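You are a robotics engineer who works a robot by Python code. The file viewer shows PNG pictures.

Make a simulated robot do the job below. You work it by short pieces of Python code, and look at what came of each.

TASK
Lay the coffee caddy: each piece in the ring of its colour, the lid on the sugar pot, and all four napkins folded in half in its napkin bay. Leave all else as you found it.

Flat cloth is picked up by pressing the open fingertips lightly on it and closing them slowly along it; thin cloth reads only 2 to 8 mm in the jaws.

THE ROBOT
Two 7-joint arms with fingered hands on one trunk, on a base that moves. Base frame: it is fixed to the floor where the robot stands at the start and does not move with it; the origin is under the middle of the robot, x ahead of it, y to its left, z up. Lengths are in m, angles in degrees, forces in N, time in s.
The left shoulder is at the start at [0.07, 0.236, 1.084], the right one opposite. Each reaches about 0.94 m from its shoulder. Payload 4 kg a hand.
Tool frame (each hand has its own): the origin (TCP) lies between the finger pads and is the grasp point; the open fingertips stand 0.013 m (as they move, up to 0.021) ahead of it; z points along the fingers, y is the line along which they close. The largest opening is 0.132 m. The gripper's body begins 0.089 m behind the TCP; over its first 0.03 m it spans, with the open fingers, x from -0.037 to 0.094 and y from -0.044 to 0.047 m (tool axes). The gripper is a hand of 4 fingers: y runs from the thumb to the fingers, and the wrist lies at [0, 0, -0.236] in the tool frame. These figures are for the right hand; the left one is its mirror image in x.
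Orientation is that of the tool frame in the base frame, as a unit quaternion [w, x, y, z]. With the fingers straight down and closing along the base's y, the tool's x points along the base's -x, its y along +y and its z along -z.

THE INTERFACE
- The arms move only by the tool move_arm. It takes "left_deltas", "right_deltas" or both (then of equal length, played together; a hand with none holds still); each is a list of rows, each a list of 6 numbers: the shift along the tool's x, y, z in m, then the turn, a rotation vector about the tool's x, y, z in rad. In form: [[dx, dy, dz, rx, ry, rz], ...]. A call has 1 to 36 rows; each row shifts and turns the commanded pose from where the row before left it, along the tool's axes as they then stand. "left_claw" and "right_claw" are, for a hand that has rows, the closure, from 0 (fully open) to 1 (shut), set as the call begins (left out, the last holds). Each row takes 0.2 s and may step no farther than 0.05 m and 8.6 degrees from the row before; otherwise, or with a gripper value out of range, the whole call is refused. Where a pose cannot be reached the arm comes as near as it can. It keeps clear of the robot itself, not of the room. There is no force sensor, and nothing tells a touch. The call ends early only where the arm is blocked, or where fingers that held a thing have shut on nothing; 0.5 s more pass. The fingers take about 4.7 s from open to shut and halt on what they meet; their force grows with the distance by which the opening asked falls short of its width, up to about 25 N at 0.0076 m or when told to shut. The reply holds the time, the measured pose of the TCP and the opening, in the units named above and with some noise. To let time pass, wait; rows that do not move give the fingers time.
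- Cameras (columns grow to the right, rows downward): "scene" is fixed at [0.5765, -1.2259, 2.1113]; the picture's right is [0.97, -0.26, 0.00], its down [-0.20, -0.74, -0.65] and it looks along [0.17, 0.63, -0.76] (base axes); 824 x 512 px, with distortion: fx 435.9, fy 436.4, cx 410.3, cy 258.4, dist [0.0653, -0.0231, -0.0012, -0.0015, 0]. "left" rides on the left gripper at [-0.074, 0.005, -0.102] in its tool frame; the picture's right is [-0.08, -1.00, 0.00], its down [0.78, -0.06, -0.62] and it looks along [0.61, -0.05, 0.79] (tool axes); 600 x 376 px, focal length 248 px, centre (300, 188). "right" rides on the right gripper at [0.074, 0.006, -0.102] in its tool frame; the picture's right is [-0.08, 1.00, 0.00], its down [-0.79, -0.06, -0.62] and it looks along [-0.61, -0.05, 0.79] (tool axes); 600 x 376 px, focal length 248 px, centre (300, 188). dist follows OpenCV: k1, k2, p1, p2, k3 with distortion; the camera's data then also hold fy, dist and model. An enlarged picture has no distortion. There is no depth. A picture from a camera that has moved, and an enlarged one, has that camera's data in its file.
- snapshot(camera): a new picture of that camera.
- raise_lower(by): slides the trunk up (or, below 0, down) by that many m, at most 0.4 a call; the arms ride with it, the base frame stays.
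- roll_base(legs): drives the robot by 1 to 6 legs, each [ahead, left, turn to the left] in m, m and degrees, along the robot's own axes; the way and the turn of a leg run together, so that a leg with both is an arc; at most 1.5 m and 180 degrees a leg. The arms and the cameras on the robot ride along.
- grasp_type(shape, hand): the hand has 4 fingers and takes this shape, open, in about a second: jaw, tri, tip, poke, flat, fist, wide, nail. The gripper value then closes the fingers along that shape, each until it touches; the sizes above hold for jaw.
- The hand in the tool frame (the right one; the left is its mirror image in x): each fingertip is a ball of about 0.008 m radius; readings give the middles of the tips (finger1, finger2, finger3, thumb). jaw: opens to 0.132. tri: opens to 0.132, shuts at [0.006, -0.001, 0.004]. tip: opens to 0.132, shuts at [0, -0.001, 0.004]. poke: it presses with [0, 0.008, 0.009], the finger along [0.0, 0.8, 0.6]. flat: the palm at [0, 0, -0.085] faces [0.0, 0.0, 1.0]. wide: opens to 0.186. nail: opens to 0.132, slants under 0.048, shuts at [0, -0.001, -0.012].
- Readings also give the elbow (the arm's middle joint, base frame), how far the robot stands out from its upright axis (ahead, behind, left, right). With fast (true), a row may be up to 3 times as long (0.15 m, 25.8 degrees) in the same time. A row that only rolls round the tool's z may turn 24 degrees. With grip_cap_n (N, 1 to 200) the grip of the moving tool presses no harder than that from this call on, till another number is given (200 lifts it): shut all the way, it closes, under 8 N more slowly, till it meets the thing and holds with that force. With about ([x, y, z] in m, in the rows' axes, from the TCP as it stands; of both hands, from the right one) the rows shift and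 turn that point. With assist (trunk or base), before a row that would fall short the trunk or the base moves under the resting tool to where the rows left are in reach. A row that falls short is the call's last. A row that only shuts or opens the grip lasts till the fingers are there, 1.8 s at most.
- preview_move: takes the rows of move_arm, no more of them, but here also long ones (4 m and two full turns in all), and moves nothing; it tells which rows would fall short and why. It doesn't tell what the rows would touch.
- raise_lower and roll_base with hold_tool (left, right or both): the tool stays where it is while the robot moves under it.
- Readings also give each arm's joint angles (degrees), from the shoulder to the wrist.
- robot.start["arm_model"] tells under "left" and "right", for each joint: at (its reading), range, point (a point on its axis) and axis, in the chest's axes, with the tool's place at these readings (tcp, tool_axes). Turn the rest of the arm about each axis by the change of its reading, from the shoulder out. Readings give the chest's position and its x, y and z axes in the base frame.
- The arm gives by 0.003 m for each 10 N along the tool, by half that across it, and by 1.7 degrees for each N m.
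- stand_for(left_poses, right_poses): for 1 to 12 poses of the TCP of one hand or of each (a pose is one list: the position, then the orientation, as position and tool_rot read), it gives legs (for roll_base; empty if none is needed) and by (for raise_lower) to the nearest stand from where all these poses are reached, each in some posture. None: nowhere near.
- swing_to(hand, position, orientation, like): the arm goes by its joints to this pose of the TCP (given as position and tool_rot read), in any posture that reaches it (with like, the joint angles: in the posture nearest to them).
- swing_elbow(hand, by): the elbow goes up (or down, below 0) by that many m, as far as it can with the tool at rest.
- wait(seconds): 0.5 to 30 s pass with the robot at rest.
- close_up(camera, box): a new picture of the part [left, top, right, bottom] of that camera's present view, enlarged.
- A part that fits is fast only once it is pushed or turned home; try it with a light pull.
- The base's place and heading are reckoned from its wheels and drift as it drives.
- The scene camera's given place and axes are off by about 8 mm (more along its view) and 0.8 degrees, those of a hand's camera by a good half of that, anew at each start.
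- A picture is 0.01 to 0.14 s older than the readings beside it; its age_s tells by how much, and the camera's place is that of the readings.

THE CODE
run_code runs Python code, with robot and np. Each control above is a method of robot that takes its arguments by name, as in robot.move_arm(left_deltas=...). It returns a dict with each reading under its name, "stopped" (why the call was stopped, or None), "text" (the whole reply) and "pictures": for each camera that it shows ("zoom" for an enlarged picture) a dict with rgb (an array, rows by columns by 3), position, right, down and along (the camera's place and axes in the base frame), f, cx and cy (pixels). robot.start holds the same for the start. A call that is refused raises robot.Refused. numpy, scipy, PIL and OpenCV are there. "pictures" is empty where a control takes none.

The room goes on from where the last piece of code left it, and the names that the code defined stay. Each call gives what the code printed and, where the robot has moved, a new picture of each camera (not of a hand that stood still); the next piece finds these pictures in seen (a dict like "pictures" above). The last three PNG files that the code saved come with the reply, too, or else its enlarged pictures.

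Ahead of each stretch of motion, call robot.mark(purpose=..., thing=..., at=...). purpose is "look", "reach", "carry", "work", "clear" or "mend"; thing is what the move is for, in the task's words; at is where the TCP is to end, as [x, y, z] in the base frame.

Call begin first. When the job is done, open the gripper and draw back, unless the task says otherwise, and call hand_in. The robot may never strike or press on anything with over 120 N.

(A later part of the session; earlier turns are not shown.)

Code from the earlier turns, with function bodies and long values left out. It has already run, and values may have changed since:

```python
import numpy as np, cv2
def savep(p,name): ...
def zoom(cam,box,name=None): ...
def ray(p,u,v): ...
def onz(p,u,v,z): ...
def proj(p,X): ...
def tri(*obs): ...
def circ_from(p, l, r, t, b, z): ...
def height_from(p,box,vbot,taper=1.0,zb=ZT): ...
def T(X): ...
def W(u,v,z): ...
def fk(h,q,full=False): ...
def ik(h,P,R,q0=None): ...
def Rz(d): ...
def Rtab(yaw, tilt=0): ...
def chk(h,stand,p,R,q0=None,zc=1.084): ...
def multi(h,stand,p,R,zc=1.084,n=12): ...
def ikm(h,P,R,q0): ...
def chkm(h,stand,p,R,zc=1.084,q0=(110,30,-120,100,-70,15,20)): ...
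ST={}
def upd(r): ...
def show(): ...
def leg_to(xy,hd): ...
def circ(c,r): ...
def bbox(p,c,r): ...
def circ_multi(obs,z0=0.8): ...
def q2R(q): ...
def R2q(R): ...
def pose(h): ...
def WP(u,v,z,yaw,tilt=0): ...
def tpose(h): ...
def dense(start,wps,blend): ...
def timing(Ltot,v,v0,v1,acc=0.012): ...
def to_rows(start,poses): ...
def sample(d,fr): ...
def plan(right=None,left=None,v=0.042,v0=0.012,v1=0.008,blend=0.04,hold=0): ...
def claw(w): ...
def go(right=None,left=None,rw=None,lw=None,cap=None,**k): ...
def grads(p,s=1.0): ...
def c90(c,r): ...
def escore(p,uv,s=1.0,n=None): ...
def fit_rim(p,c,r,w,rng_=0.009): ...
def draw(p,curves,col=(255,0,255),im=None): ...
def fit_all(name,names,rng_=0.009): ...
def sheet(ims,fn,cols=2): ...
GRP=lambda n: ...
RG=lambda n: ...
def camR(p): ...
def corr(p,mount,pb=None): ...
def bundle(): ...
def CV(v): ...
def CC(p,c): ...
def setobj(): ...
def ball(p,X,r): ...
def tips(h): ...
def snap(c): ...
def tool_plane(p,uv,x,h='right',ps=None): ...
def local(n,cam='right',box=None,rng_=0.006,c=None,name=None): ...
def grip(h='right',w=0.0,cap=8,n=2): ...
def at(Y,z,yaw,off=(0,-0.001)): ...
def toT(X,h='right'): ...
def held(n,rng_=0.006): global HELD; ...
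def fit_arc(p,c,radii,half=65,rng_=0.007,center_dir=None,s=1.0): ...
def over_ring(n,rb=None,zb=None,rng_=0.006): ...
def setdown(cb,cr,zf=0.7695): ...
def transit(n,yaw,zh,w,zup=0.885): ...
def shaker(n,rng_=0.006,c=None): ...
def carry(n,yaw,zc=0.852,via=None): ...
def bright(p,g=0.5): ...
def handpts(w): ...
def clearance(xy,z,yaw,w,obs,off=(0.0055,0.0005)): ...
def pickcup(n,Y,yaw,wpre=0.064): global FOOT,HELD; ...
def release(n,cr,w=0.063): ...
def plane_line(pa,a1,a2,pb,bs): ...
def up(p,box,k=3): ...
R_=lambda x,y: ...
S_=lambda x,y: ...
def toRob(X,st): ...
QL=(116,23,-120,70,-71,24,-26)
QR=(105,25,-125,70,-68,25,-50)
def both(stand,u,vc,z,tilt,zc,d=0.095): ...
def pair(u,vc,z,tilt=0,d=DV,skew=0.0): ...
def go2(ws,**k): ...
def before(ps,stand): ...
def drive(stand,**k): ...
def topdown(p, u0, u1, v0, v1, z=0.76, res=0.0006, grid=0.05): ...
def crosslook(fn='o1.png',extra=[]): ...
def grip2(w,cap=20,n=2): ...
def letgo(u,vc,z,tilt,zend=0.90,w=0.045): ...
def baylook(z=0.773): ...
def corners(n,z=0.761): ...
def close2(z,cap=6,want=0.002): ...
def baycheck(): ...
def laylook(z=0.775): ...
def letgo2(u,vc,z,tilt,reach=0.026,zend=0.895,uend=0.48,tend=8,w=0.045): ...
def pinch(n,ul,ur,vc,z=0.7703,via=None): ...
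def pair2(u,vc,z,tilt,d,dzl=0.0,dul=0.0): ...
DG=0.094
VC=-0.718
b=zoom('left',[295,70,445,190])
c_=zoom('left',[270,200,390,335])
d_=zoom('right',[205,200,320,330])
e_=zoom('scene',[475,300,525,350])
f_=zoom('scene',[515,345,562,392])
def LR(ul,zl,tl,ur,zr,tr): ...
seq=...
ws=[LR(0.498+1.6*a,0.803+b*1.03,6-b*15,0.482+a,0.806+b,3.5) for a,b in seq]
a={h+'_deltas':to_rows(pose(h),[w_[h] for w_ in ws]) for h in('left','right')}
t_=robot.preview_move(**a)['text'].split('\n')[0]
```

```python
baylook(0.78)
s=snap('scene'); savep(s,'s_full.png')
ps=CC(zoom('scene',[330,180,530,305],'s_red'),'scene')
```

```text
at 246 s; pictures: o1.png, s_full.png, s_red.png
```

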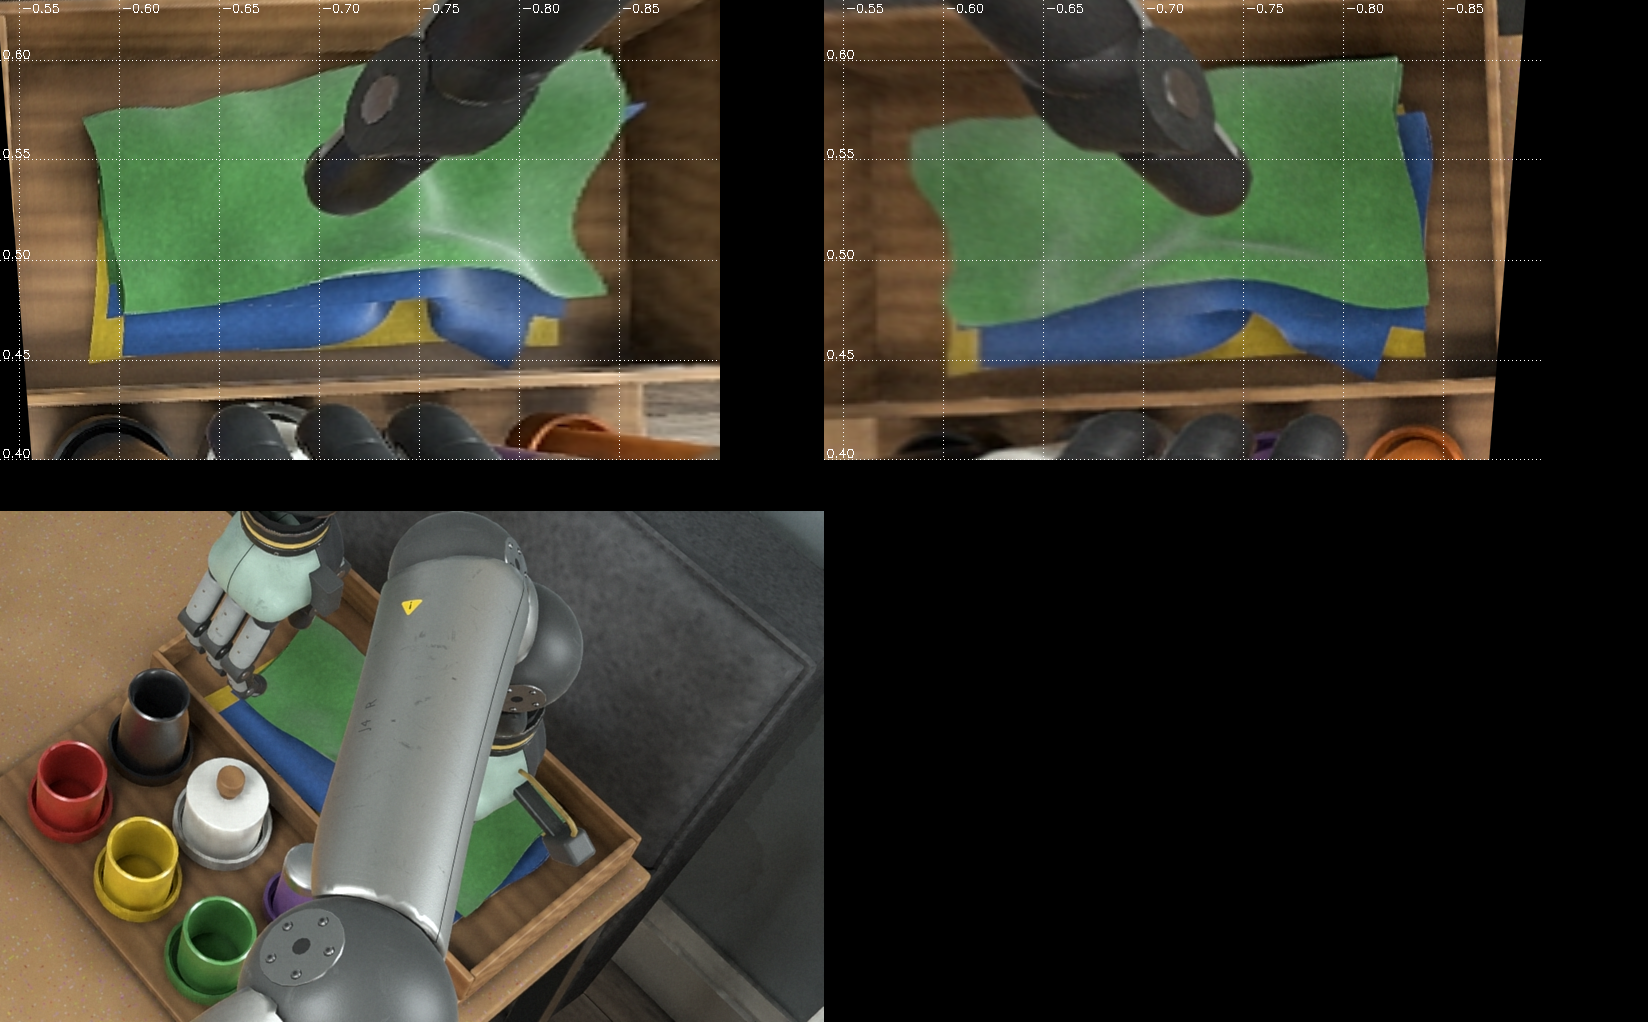

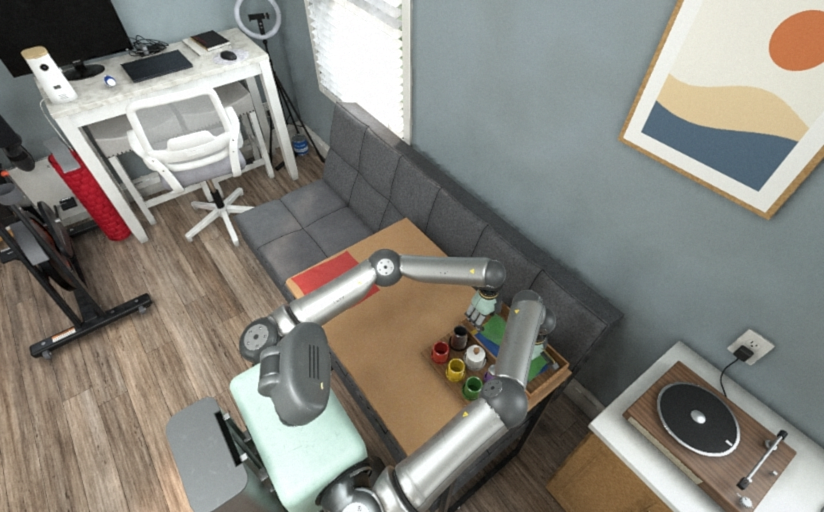

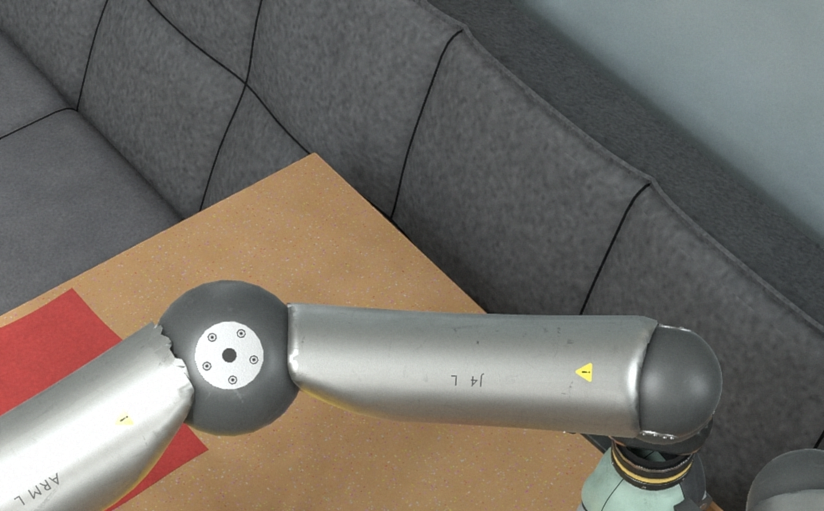

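```python
pl,pr=CC(snap('left'),'left'),CC(snap('right'),'right')
def zat(cam,p,X,w=120,name=None):
    uv=proj(p,X); h=int(w*376/600)
    x0=int(np.clip(uv[0]-w/2,0,600-w)); y0=int(np.clip(uv[1]-h/2,0,376-h))
    return zoom(cam,[x0,y0,x0+w,y0+h],name)
ims=[]
zl1=zat('left',pl,W(0.52,-0.60,0.78),w=260); zl2=zat('right',pr,W(0.52,-0.60,0.78),w=150)
zr1=zat('right',pr,W(0.54,-0.83,0.78),w=260); zr2=zat('left',pl,W(0.54,-0.83,0.78),w=150)
sheet([zl1['rgb'],zl2['rgb'],zr1['rgb'],zr2['rgb']],'o1.png')
sheet([pl['rgb'],pr['rgb']],'o2.png')
print(zl1['rgb'].shape)
```

```text
(376, 600, 3)
at 246 s; pictures: o1.png, o2.png
```

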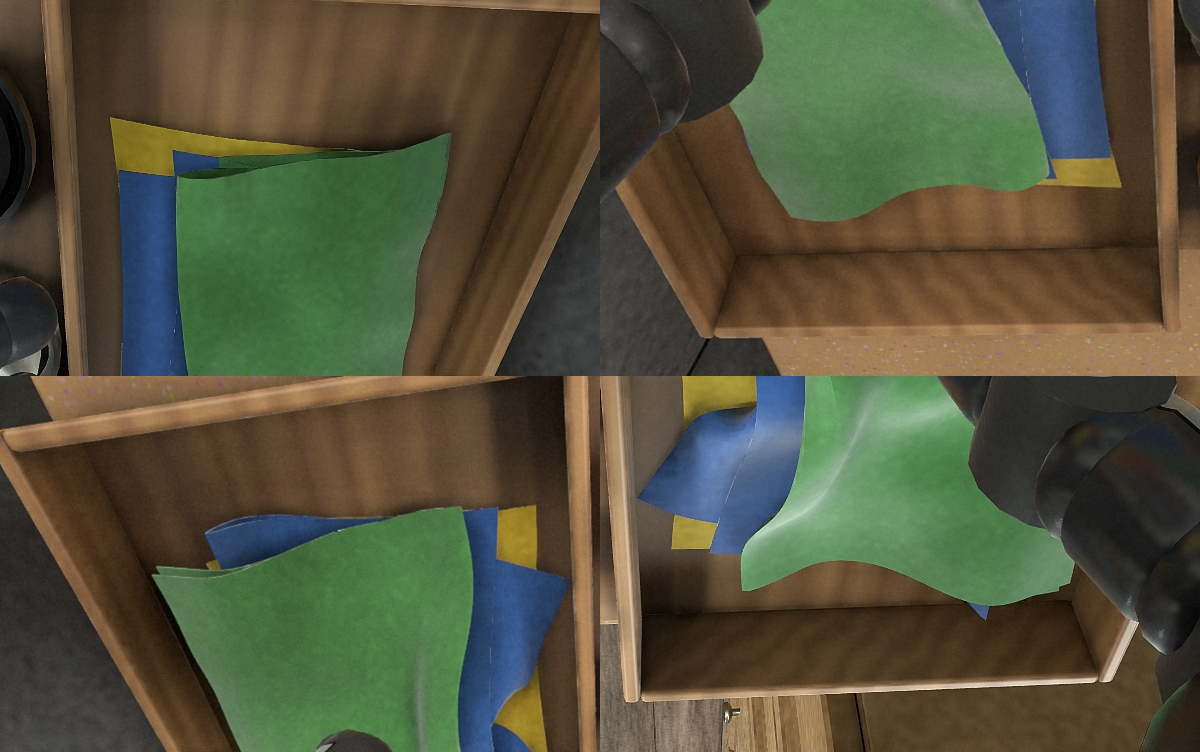

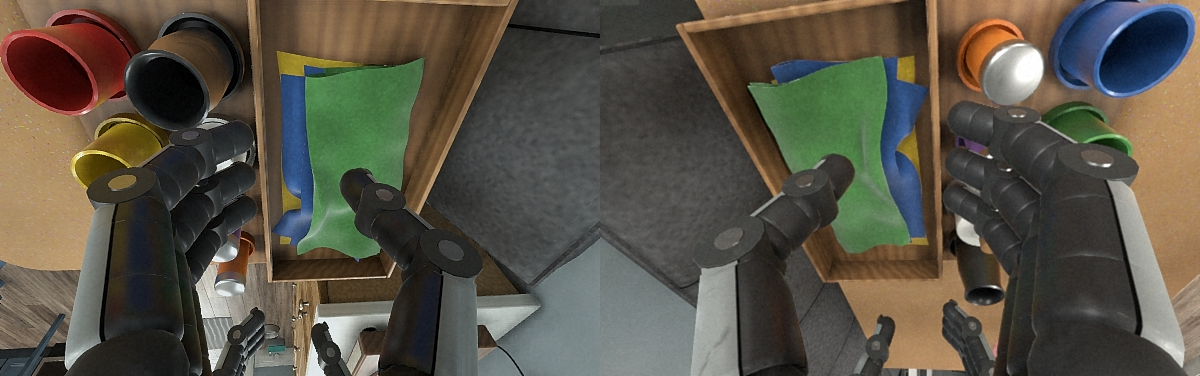

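```python
a=zoom('left',[292,45,392,108],'a'); b=zoom('left',[350,35,450,98],'b')
c=zoom('right',[135,50,235,113],'c'); d=zoom('right',[220,35,320,98],'d')
sheet([bright(a['rgb']) if False else a['rgb'],b['rgb'],c['rgb'],d['rgb']],'o1.png')
import PIL.Image as I
I.fromarray(np.clip((a['rgb']/255.)**0.6*255,0,255).astype('uint8')).resize((1500,940),I.LANCZOS).save('o2.png')
```

```text
at 246 s; pictures: d.png, o1.png, o2.png
```

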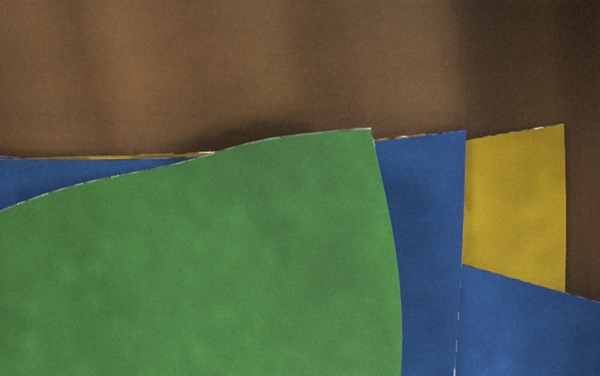

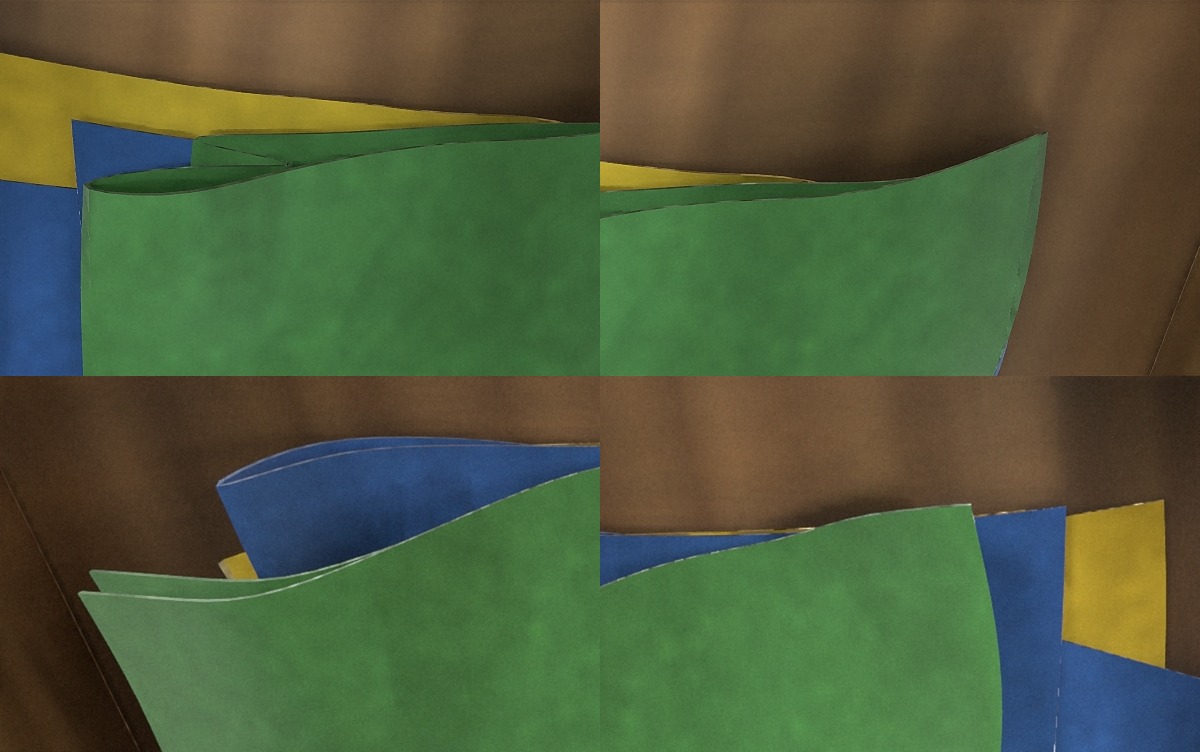

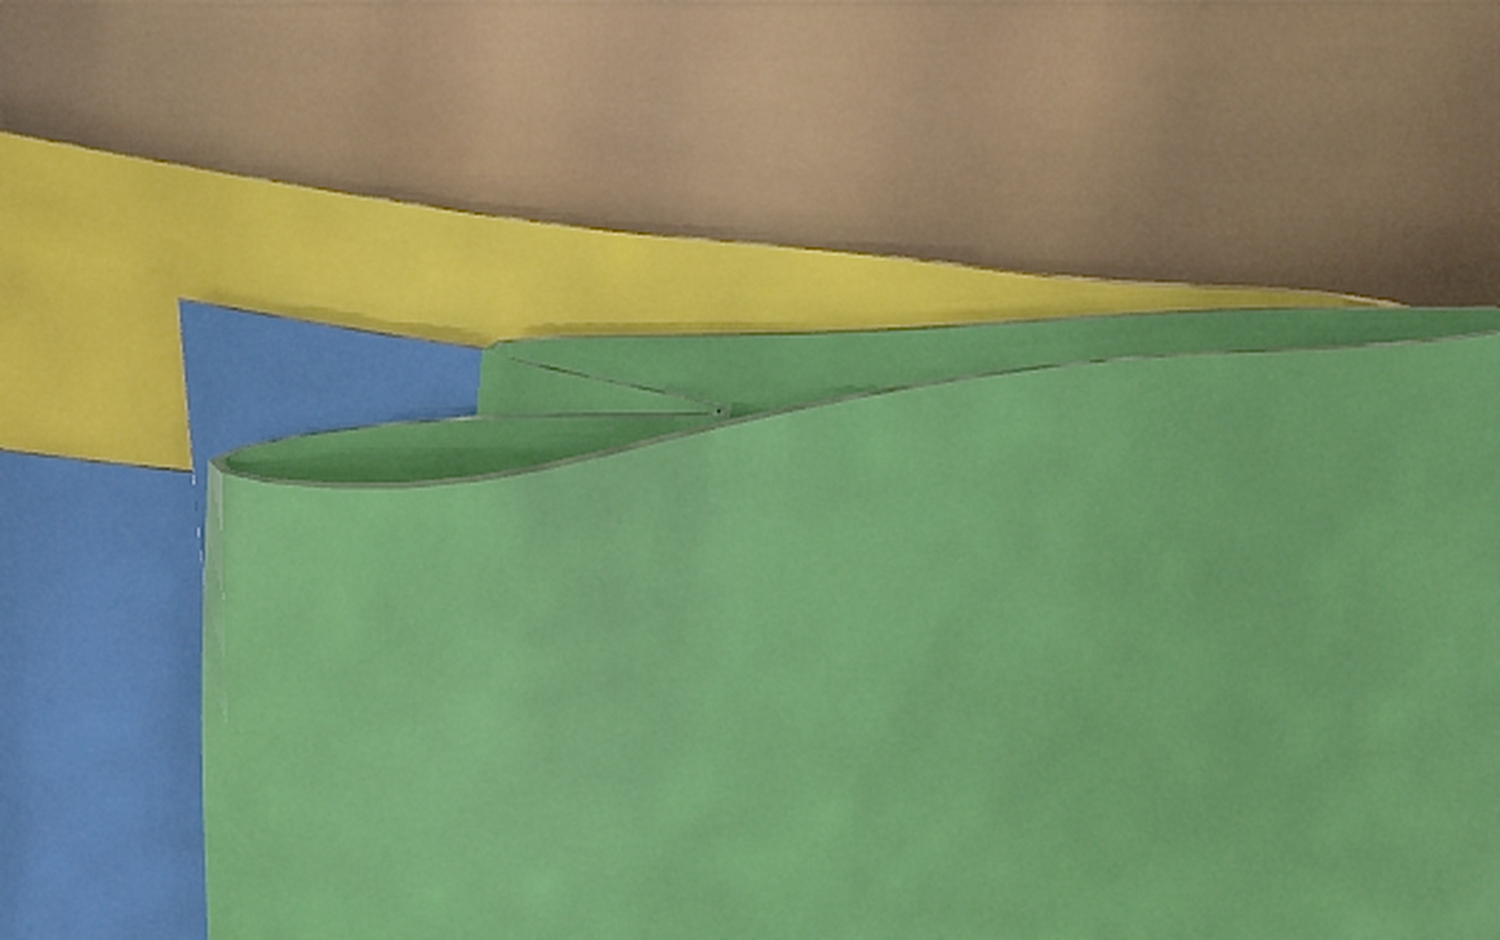

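```python
print(QL,QR)
for sv in(-0.19,-0.21,-0.23,-0.25,-0.28):
    st=(-0.237,sv,0)
    print(sv,[both(st,u,vc,z,t,1.125) for u,vc,z,t in[(0.162,-0.114,0.77,0),(0.162,-0.114,0.87,0),(0.3,-0.15,0.93,5),(0.465,sv-0.01,0.945,9)]])
```

```text
(116, 23, -120, 70, -71, 24, -26) (105, 25, -125, 70, -68, 25, -50)
-0.19 ['16/127 21/115', '12/131 23/119', '21/104 21/98', '13/51 17/56']
-0.21 ['16/127 21/113', '12/131 24/117', '20/105 23/97', '13/51 17/56']
-0.23 ['15/128 22/110', '11/132 24/114', '19/105 22/94', '13/51 17/56']
-0.25 ['15/128 22/108', '11/132 23/111', '18/106 21/92', '13/51 17/56']
-0.28 ['15/128 19/103', '11/132 21/107', '17/106 19/87', '13/51 17/56']
at 246 s; pictures: none, as the robot has not moved
```

```python
robot.mark(purpose='reach',thing='red napkin',at=W(0.162,-0.114-0.093,0.7695).tolist())
drive((-0.237,-0.27,0))
print(tpose('left'),tpose('right'))
go2([pair(0.163,-0.114,0.872)],v=0.042)
pr,pl=CC(snap('right'),'right'),CC(snap('left'),'left')
sheet([topdown(pl,0.0,0.33,-0.16,0.06,z=0.761,res=0.0005),topdown(pr,0.0,0.33,-0.29,-0.07,z=0.761,res=0.0005)],'o1.png')
sheet([pl['rgb'],pr['rgb']],'o2.png')
```

```text
base [-0.2468 -0.2624] hd 1.2 t 249.0 w 0.0437 0.0445
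(array([ 0.449 , -0.1713,  0.8994]), 'yaw 90.6', 'z', array([ 0.078,  0.001, -0.997])) (array([ 0.4477, -0.3613,  0.9004]), 'yaw 90.4', 'z', array([ 0.061, -0.006, -0.998]))
right n 12 [ 0.1639 -0.2071  0.8719] yaw 90.1 z [ 0.  0. -1.] err mm [ 0.9 -0.1 -0.1] w 0.0445 q [114.0, 4.0, -104.0, 109.0, -71.0, 18.0, 16.0]
left n 12 [ 0.1646 -0.0225  0.8715] yaw 90.1 z [ 0.002  0.001 -1.   ] err mm [ 1.6 -1.5 -0.5] w 0.0437 q [124.0, 49.0, -120.0, 131.0, -74.0, 14.0, -13.0]
at 253 s; pictures: scene, right, left, o1.png, o2.png
```

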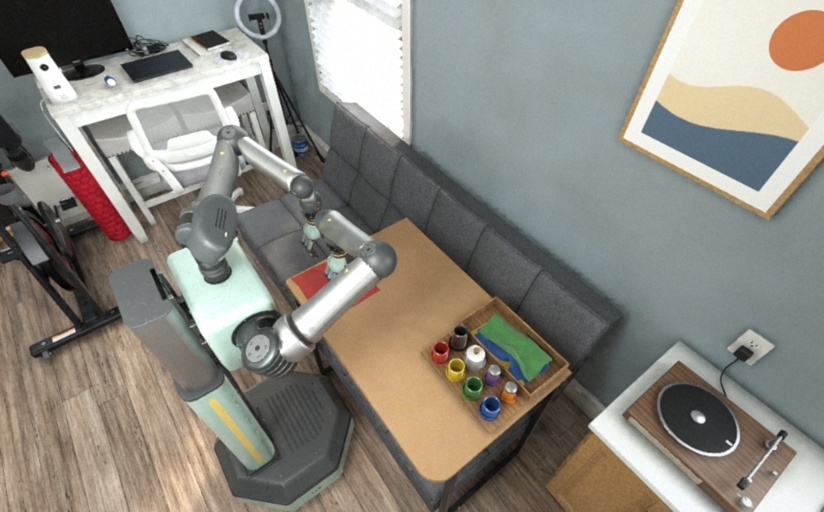

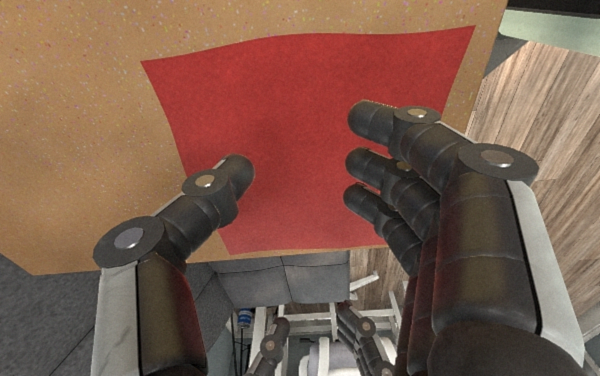

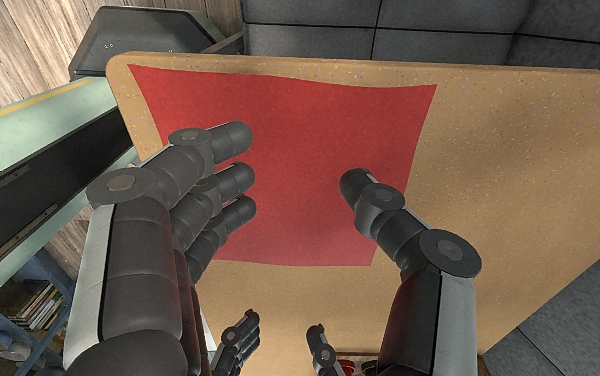

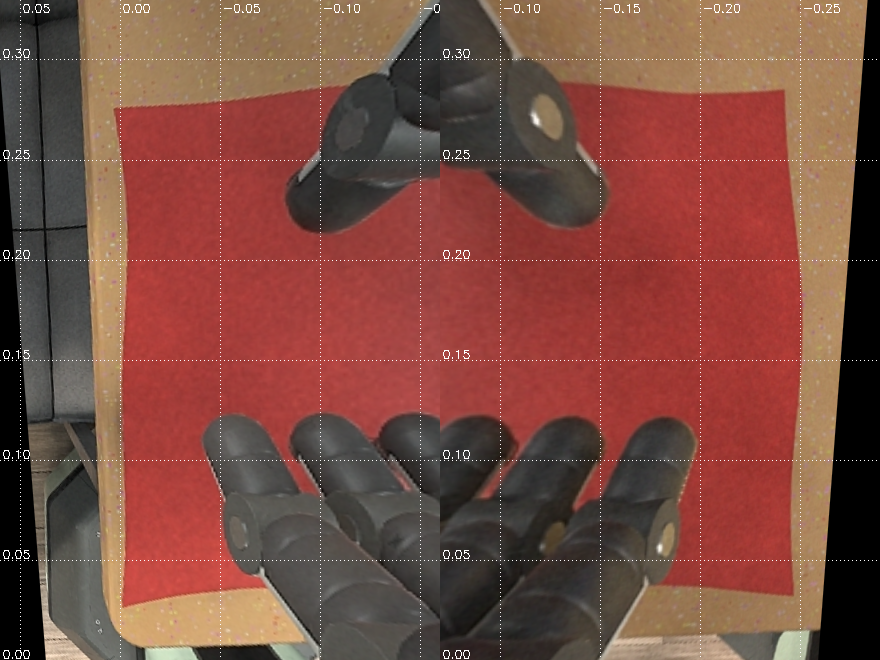

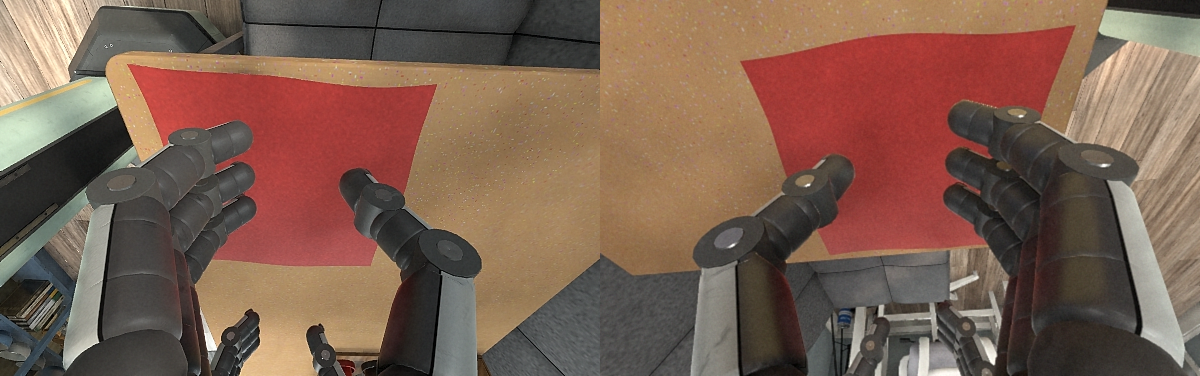

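```python
for nm,p,pts in(('L',pl,[(127,65),(437,84),(372,265)]),('R',pr,[(475,26),(140,61),(230,255)])):
    for x,y in pts: print(nm,(x,y),np.round(onz(p,x,y,0.761),4))
def redmask(p):
    a=p['rgb'].astype(float); return (a[...,0]>1.9*a[...,1])&(a[...,0]>70)&(a[...,2]>0.75*a[...,1])
for nm,p,vs in(('L',pl,[-0.005,-0.015,-0.03,-0.045,-0.06]),('R',pr,[-0.24,-0.23,-0.215,-0.20,-0.19])):
    m=redmask(p)
    for v in vs:
        us=np.arange(0,0.33,0.0005); ok=[]
        for u in us:
            x,y=proj(p,W(u,v,0.761)); ok.append(0<=x<599 and 0<=y<375 and m[int(round(y)),int(round(x))])
        k=us[np.array(ok)]; print(nm,v,k.min().round(4),k.max().round(4),'mid',((k.min()+k.max())/2).round(4))
```

```text
L (127, 65) [ 0.4002 -0.0884  0.761 ]
L (437, 84) [0.6321 0.0039 0.761 ]
L (372, 265) [ 0.728  -0.2246  0.761 ]
R (475, 26) [ 0.4918 -0.3151  0.761 ]
R (140, 61) [ 0.7271 -0.2229  0.761 ]
R (230, 255) [0.6327 0.0077 0.761 ]
L -0.005 0.028 0.2755 mid 0.1518
L -0.015 0.0305 0.276 mid 0.1532
L -0.03 0.033 0.2765 mid 0.1548
L -0.045 0.035 0.2785 mid 0.1568
L -0.06 0.0365 0.279 mid 0.1578
R -0.24 0.034 0.284 mid 0.159
R -0.23 0.0345 0.285 mid 0.1598
R -0.215 0.0365 0.283 mid 0.1598
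R -0.2 0.038 0.2835 mid 0.1608
R -0.19 0.038 0.283 mid 0.1605
at 253 s; pictures: none, as the robot has not moved
```

```python
u,sk=pinch('red',0.1545,0.1597,-0.1215,z=0.7692)
print(ST['left_fingertips'],ST['right_fingertips'])
pr,pl=CC(snap('right'),'right'),CC(snap('left'),'left')
sheet([pl['rgb'],pr['rgb']],'o2.png')
```

```text
right n 6 [ 0.1589 -0.2132  0.7722] yaw 90.2 z [-0.006  0.001 -1.   ] err mm [-0.8  1.3  3. ] w 0.0449 q [104.0, 2.0, -112.0, 108.0, -66.0, 7.0, 15.0]
left n 6 [ 0.1537 -0.0281  0.7731] yaw 89.8 z [ 0.  0. -1.] err mm [-0.8  0.4  3.9] w 0.0445 q [112.0, 46.0, -126.0, 129.0, -65.0, -1.0, -13.0]
press [3.9, 3.0]
[[-0.0226, 0.0304, 0.0051], [0.0, 0.0298, 0.0046], [0.0224, 0.03, 0.0041], [0.0005, -0.0322, 0.0046]] [[0.0223, 0.0295, 0.005], [0.0007, 0.03, 0.0047], [-0.0235, 0.0308, 0.0048], [0.0003, -0.0314, 0.004]]
at 254 s; pictures: scene, right, left, o2.png
```

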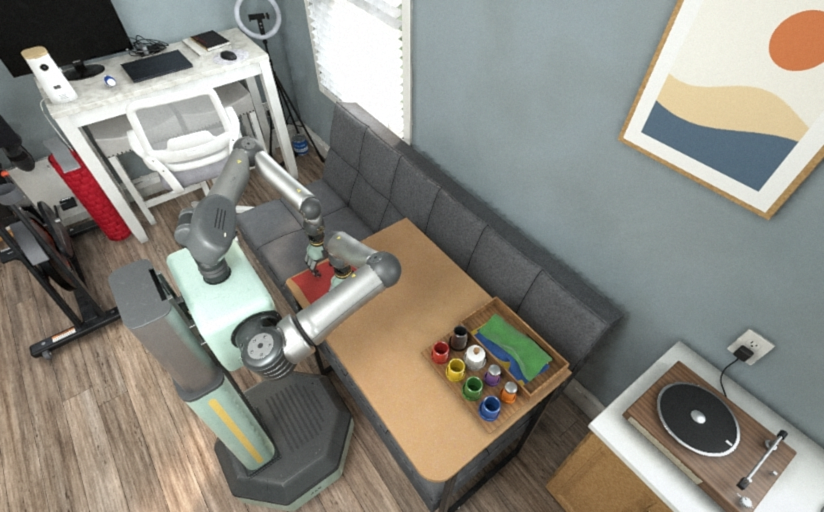

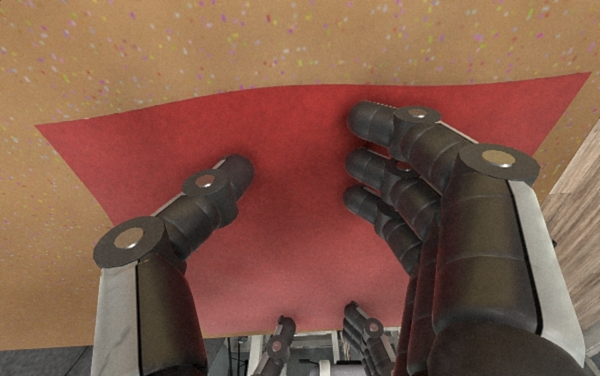

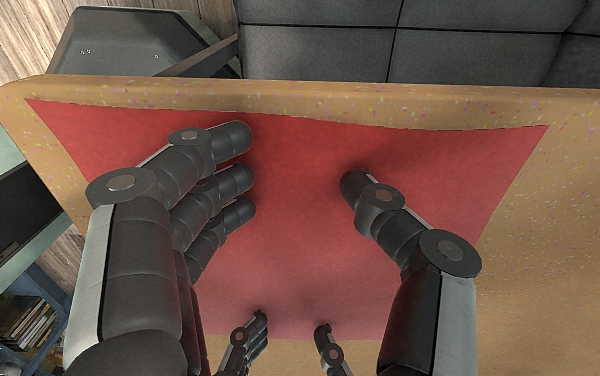

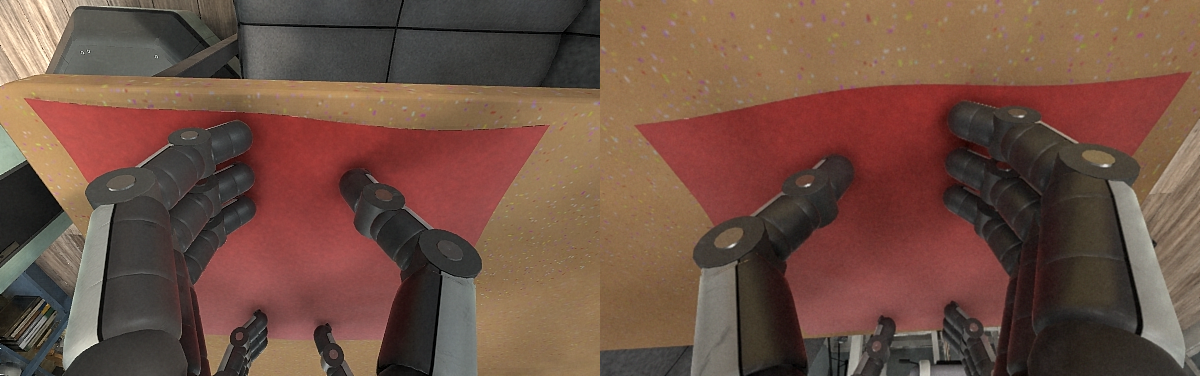

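```python
grip2(0.0,cap=6,n=4)
for h in('left','right'):
    f=ST[h+'_fingertips']; print(h,[round(f[i][1]-f[3][1],4) for i in range(3)])
```

```text
left w 0.0055 [[-0.023, -0.0029, 0.0033], [0.0002, 0.0016, 0.0052], [0.0235, 0.0002, 0.004], [0.0005, -0.0183, 0.0023]] [ 0.154  -0.0287  0.7721] yaw 89.9 z [ 0.004 -0.002 -1.   ]
right w 0.0 [[0.0229, 0.002, 0.0034], [0.0005, 0.0061, 0.0057], [-0.0231, 0.0017, 0.0055], [0.0004, -0.012, 0.0037]] [ 0.1595 -0.2124  0.7728] yaw 89.9 z [ 0.003  0.007 -1.   ]
t 257.7
left [0.0154, 0.0199, 0.0185]
right [0.014, 0.0181, 0.0137]
at 258 s; pictures: scene, right, left
```

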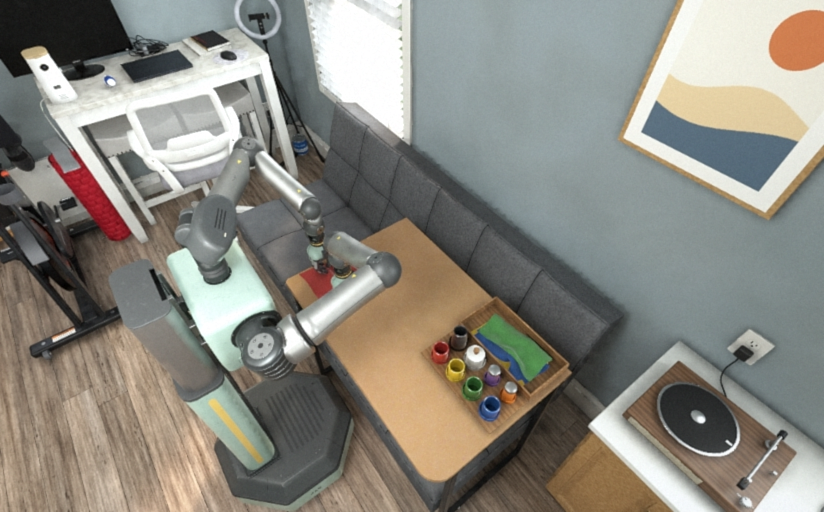

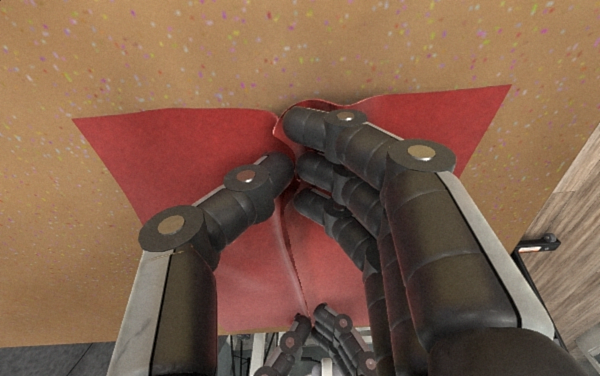

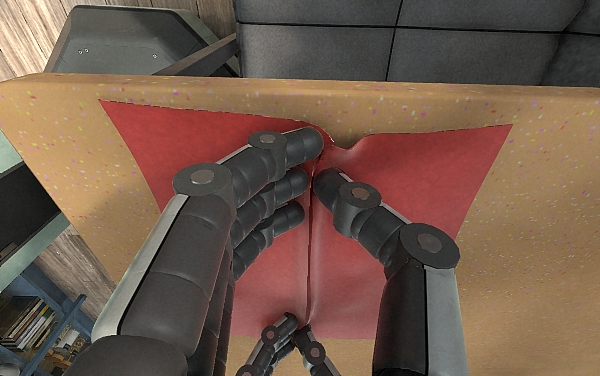

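```python
st=(-0.234,-0.703,0)
for a in[(0.50,0.948,14),(0.515,0.948,17),(0.53,0.945,19),(0.55,0.942,24),(0.58,0.935,30)]: print(a,both(st,a[0],-0.715,a[1],a[2],1.125))
tg=pair(0.515,-0.715,0.948,17); tg={h:before(tg[h],st) for h in tg}
robot.mark(purpose='carry',thing='red napkin',at=W(0.482,-0.808,0.81).tolist())
ws=[pair(u,-0.1215,0.835,skew=sk),pair(u+0.01,-0.125,0.905,skew=sk),pair(0.26,-0.16,0.94,3,skew=sk),tg]
a=plan(left=[w['left'] for w in ws],right=[w['right'] for w in ws],v=0.026,v0=0.006,v1=0.008,blend=0.04)
print(len(a['left_deltas']),robot.preview_move(**a)['text'].split('\n')[0])
```

```text
(0.5, 0.948, 14) 15/47 17/51
(0.515, 0.948, 17) 16/45 16/49
(0.53, 0.945, 19) 17/42 18/47
(0.55, 0.942, 24) 21/45 19/47
(0.58, 0.935, 30) 23/42 24/46
22 every row is in reach
at 258 s; pictures: scene
```

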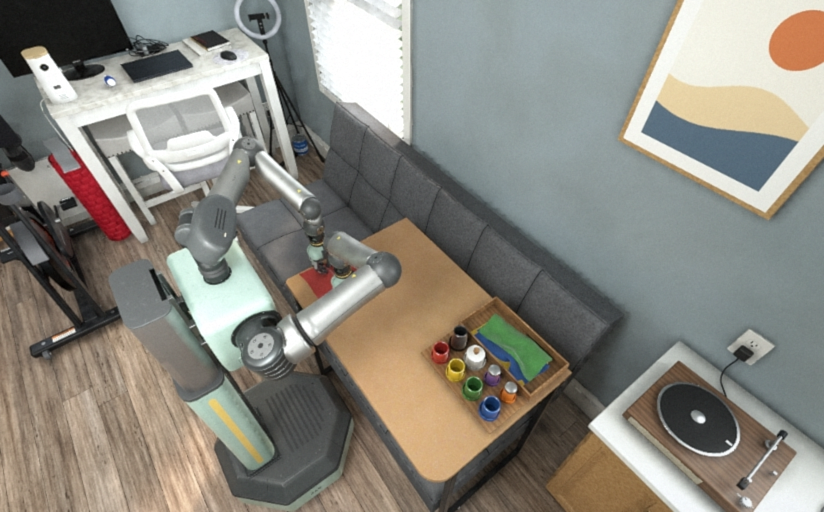

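```python
go2(ws,v=0.026,v0=0.006,v1=0.008,blend=0.04)
for h in('left','right'):
    f=ST[h+'_fingertips']; print(h,[round(f[i][1]-f[3][1],4) for i in range(3)])
s=CC(snap('scene'),'scene'); x,y=proj(s,(pose('left')[0]+pose('right')[0])/2-[0,0,0.05])
crosslook(extra=[zoom('scene',[int(x-70),int(y-50),int(x+70),int(y+50)])['rgb']])
```

```text
right n 22 [ 0.505  -0.3521  0.945 ] yaw 91.0 z [ 0.29  -0.003 -0.957] err mm [ 0.7 -0.6 -3. ] w 0.0 q [117.0, 4.0, -129.0, 57.0, -62.0, 28.0, -34.0]
left n 22 [ 0.5018 -0.1659  0.9435] yaw 91.2 z [ 0.285  0.008 -0.958] err mm [ 1.4 -0.3 -4.5] w 0.0039 q [115.0, 1.0, -126.0, 52.0, -65.0, 28.0, -35.0]
left [0.0133, 0.0182, 0.0164]
right [0.0108, 0.0149, 0.0074]
at 263 s; pictures: scene, right, left, o1.png
```

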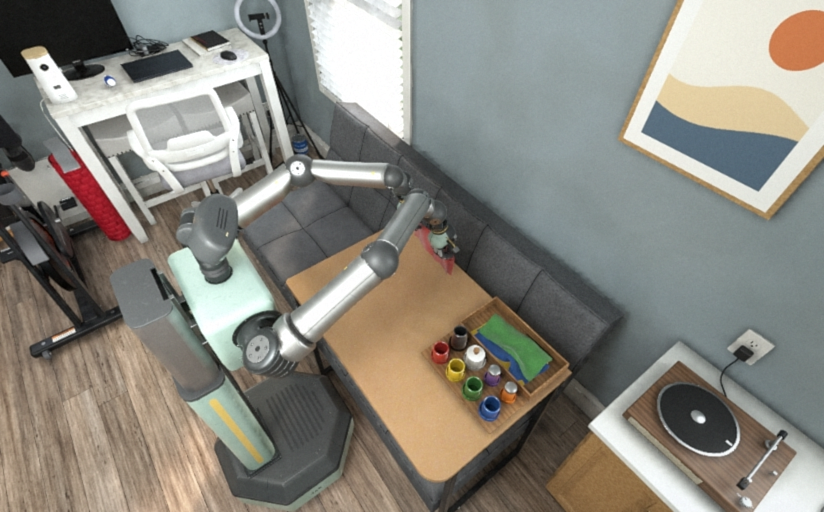

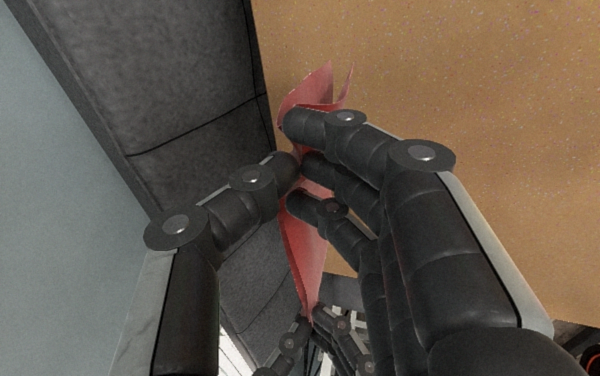

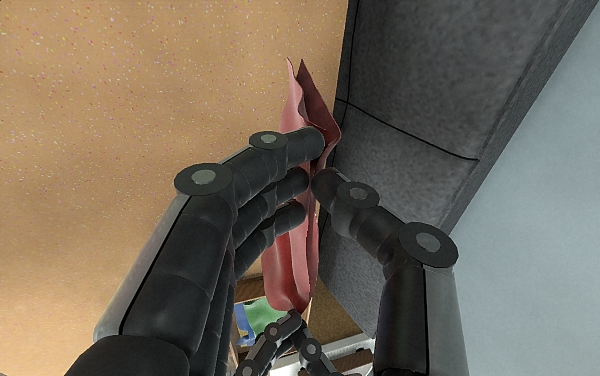

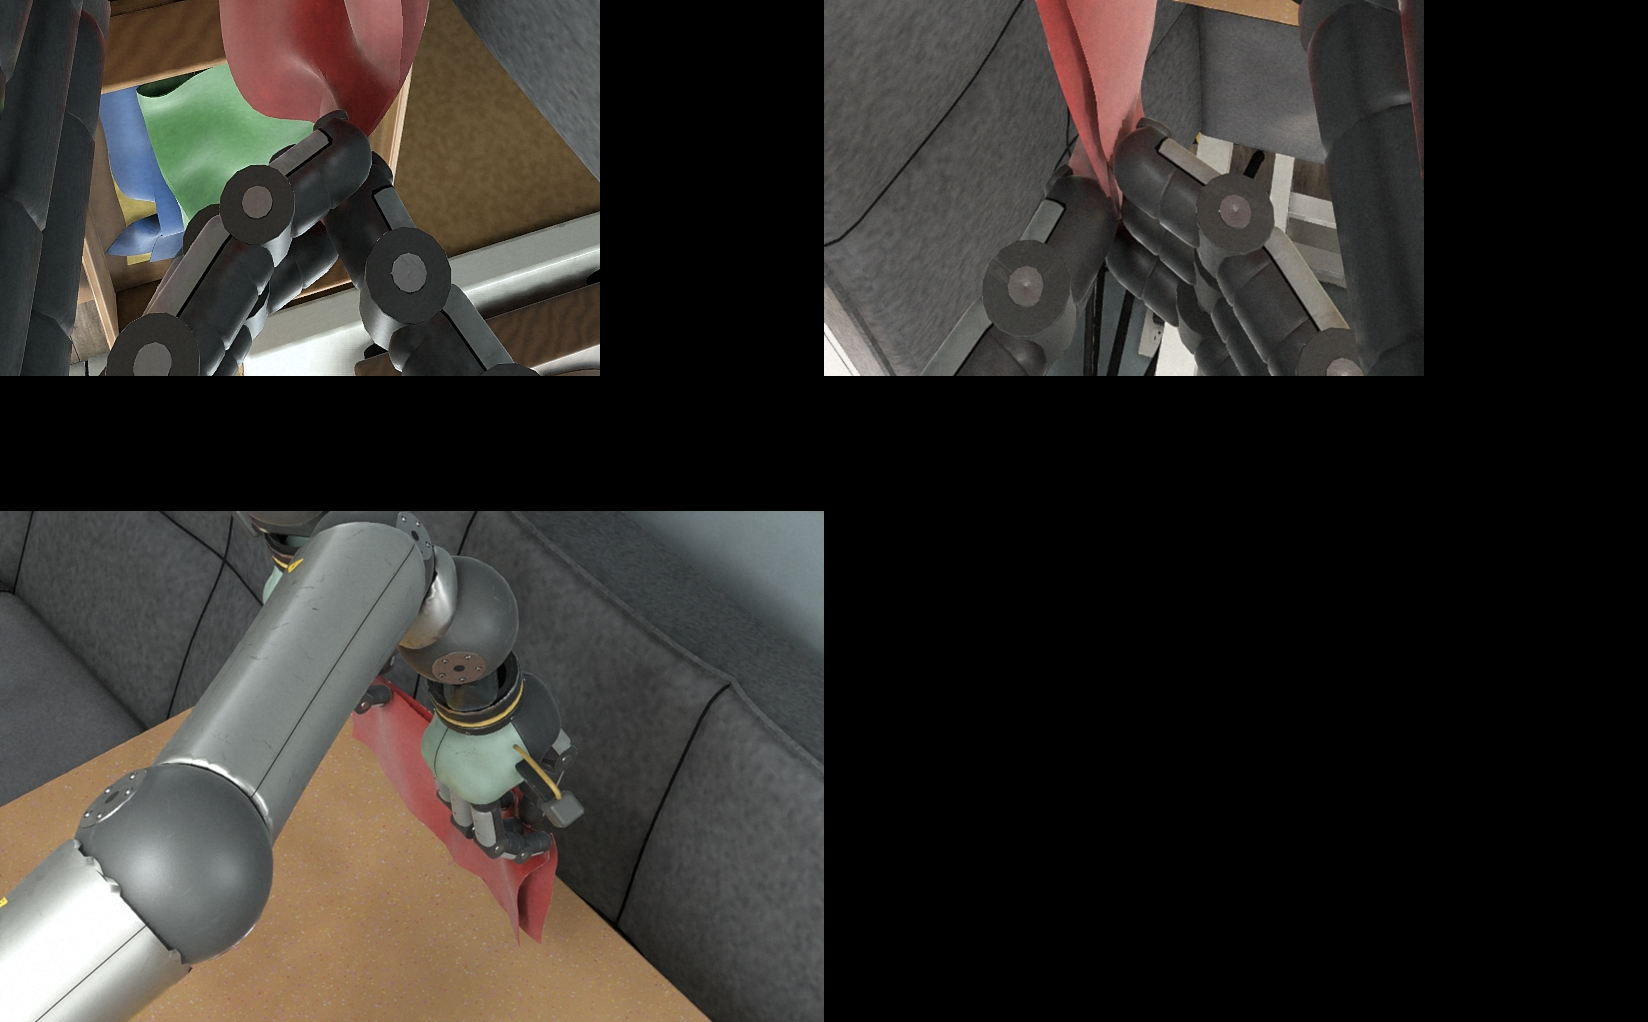

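```python
drive((-0.238,-0.693,0))
print(tpose('left'),tpose('right'))
for h in('left','right'):
    f=ST[h+'_fingertips']; print(h,[round(f[i][1]-f[3][1],4) for i in range(3)])
pr,pl=baycheck()
```

```text
base [-0.2351 -0.6891] hd -0.2 t 266.5 w 0.0039 0.0
(array([ 0.5103, -0.6112,  0.9434]), 'yaw 90.0', 'z', array([ 0.286,  0.001, -0.958])) (array([ 0.5095, -0.7974,  0.9447]), 'yaw 89.8', 'z', array([ 0.291, -0.008, -0.957]))
left [0.0133, 0.0182, 0.0164]
right [0.0108, 0.0149, 0.0074]
at 267 s; pictures: scene, right, left, s_hang.png, o1.png
```

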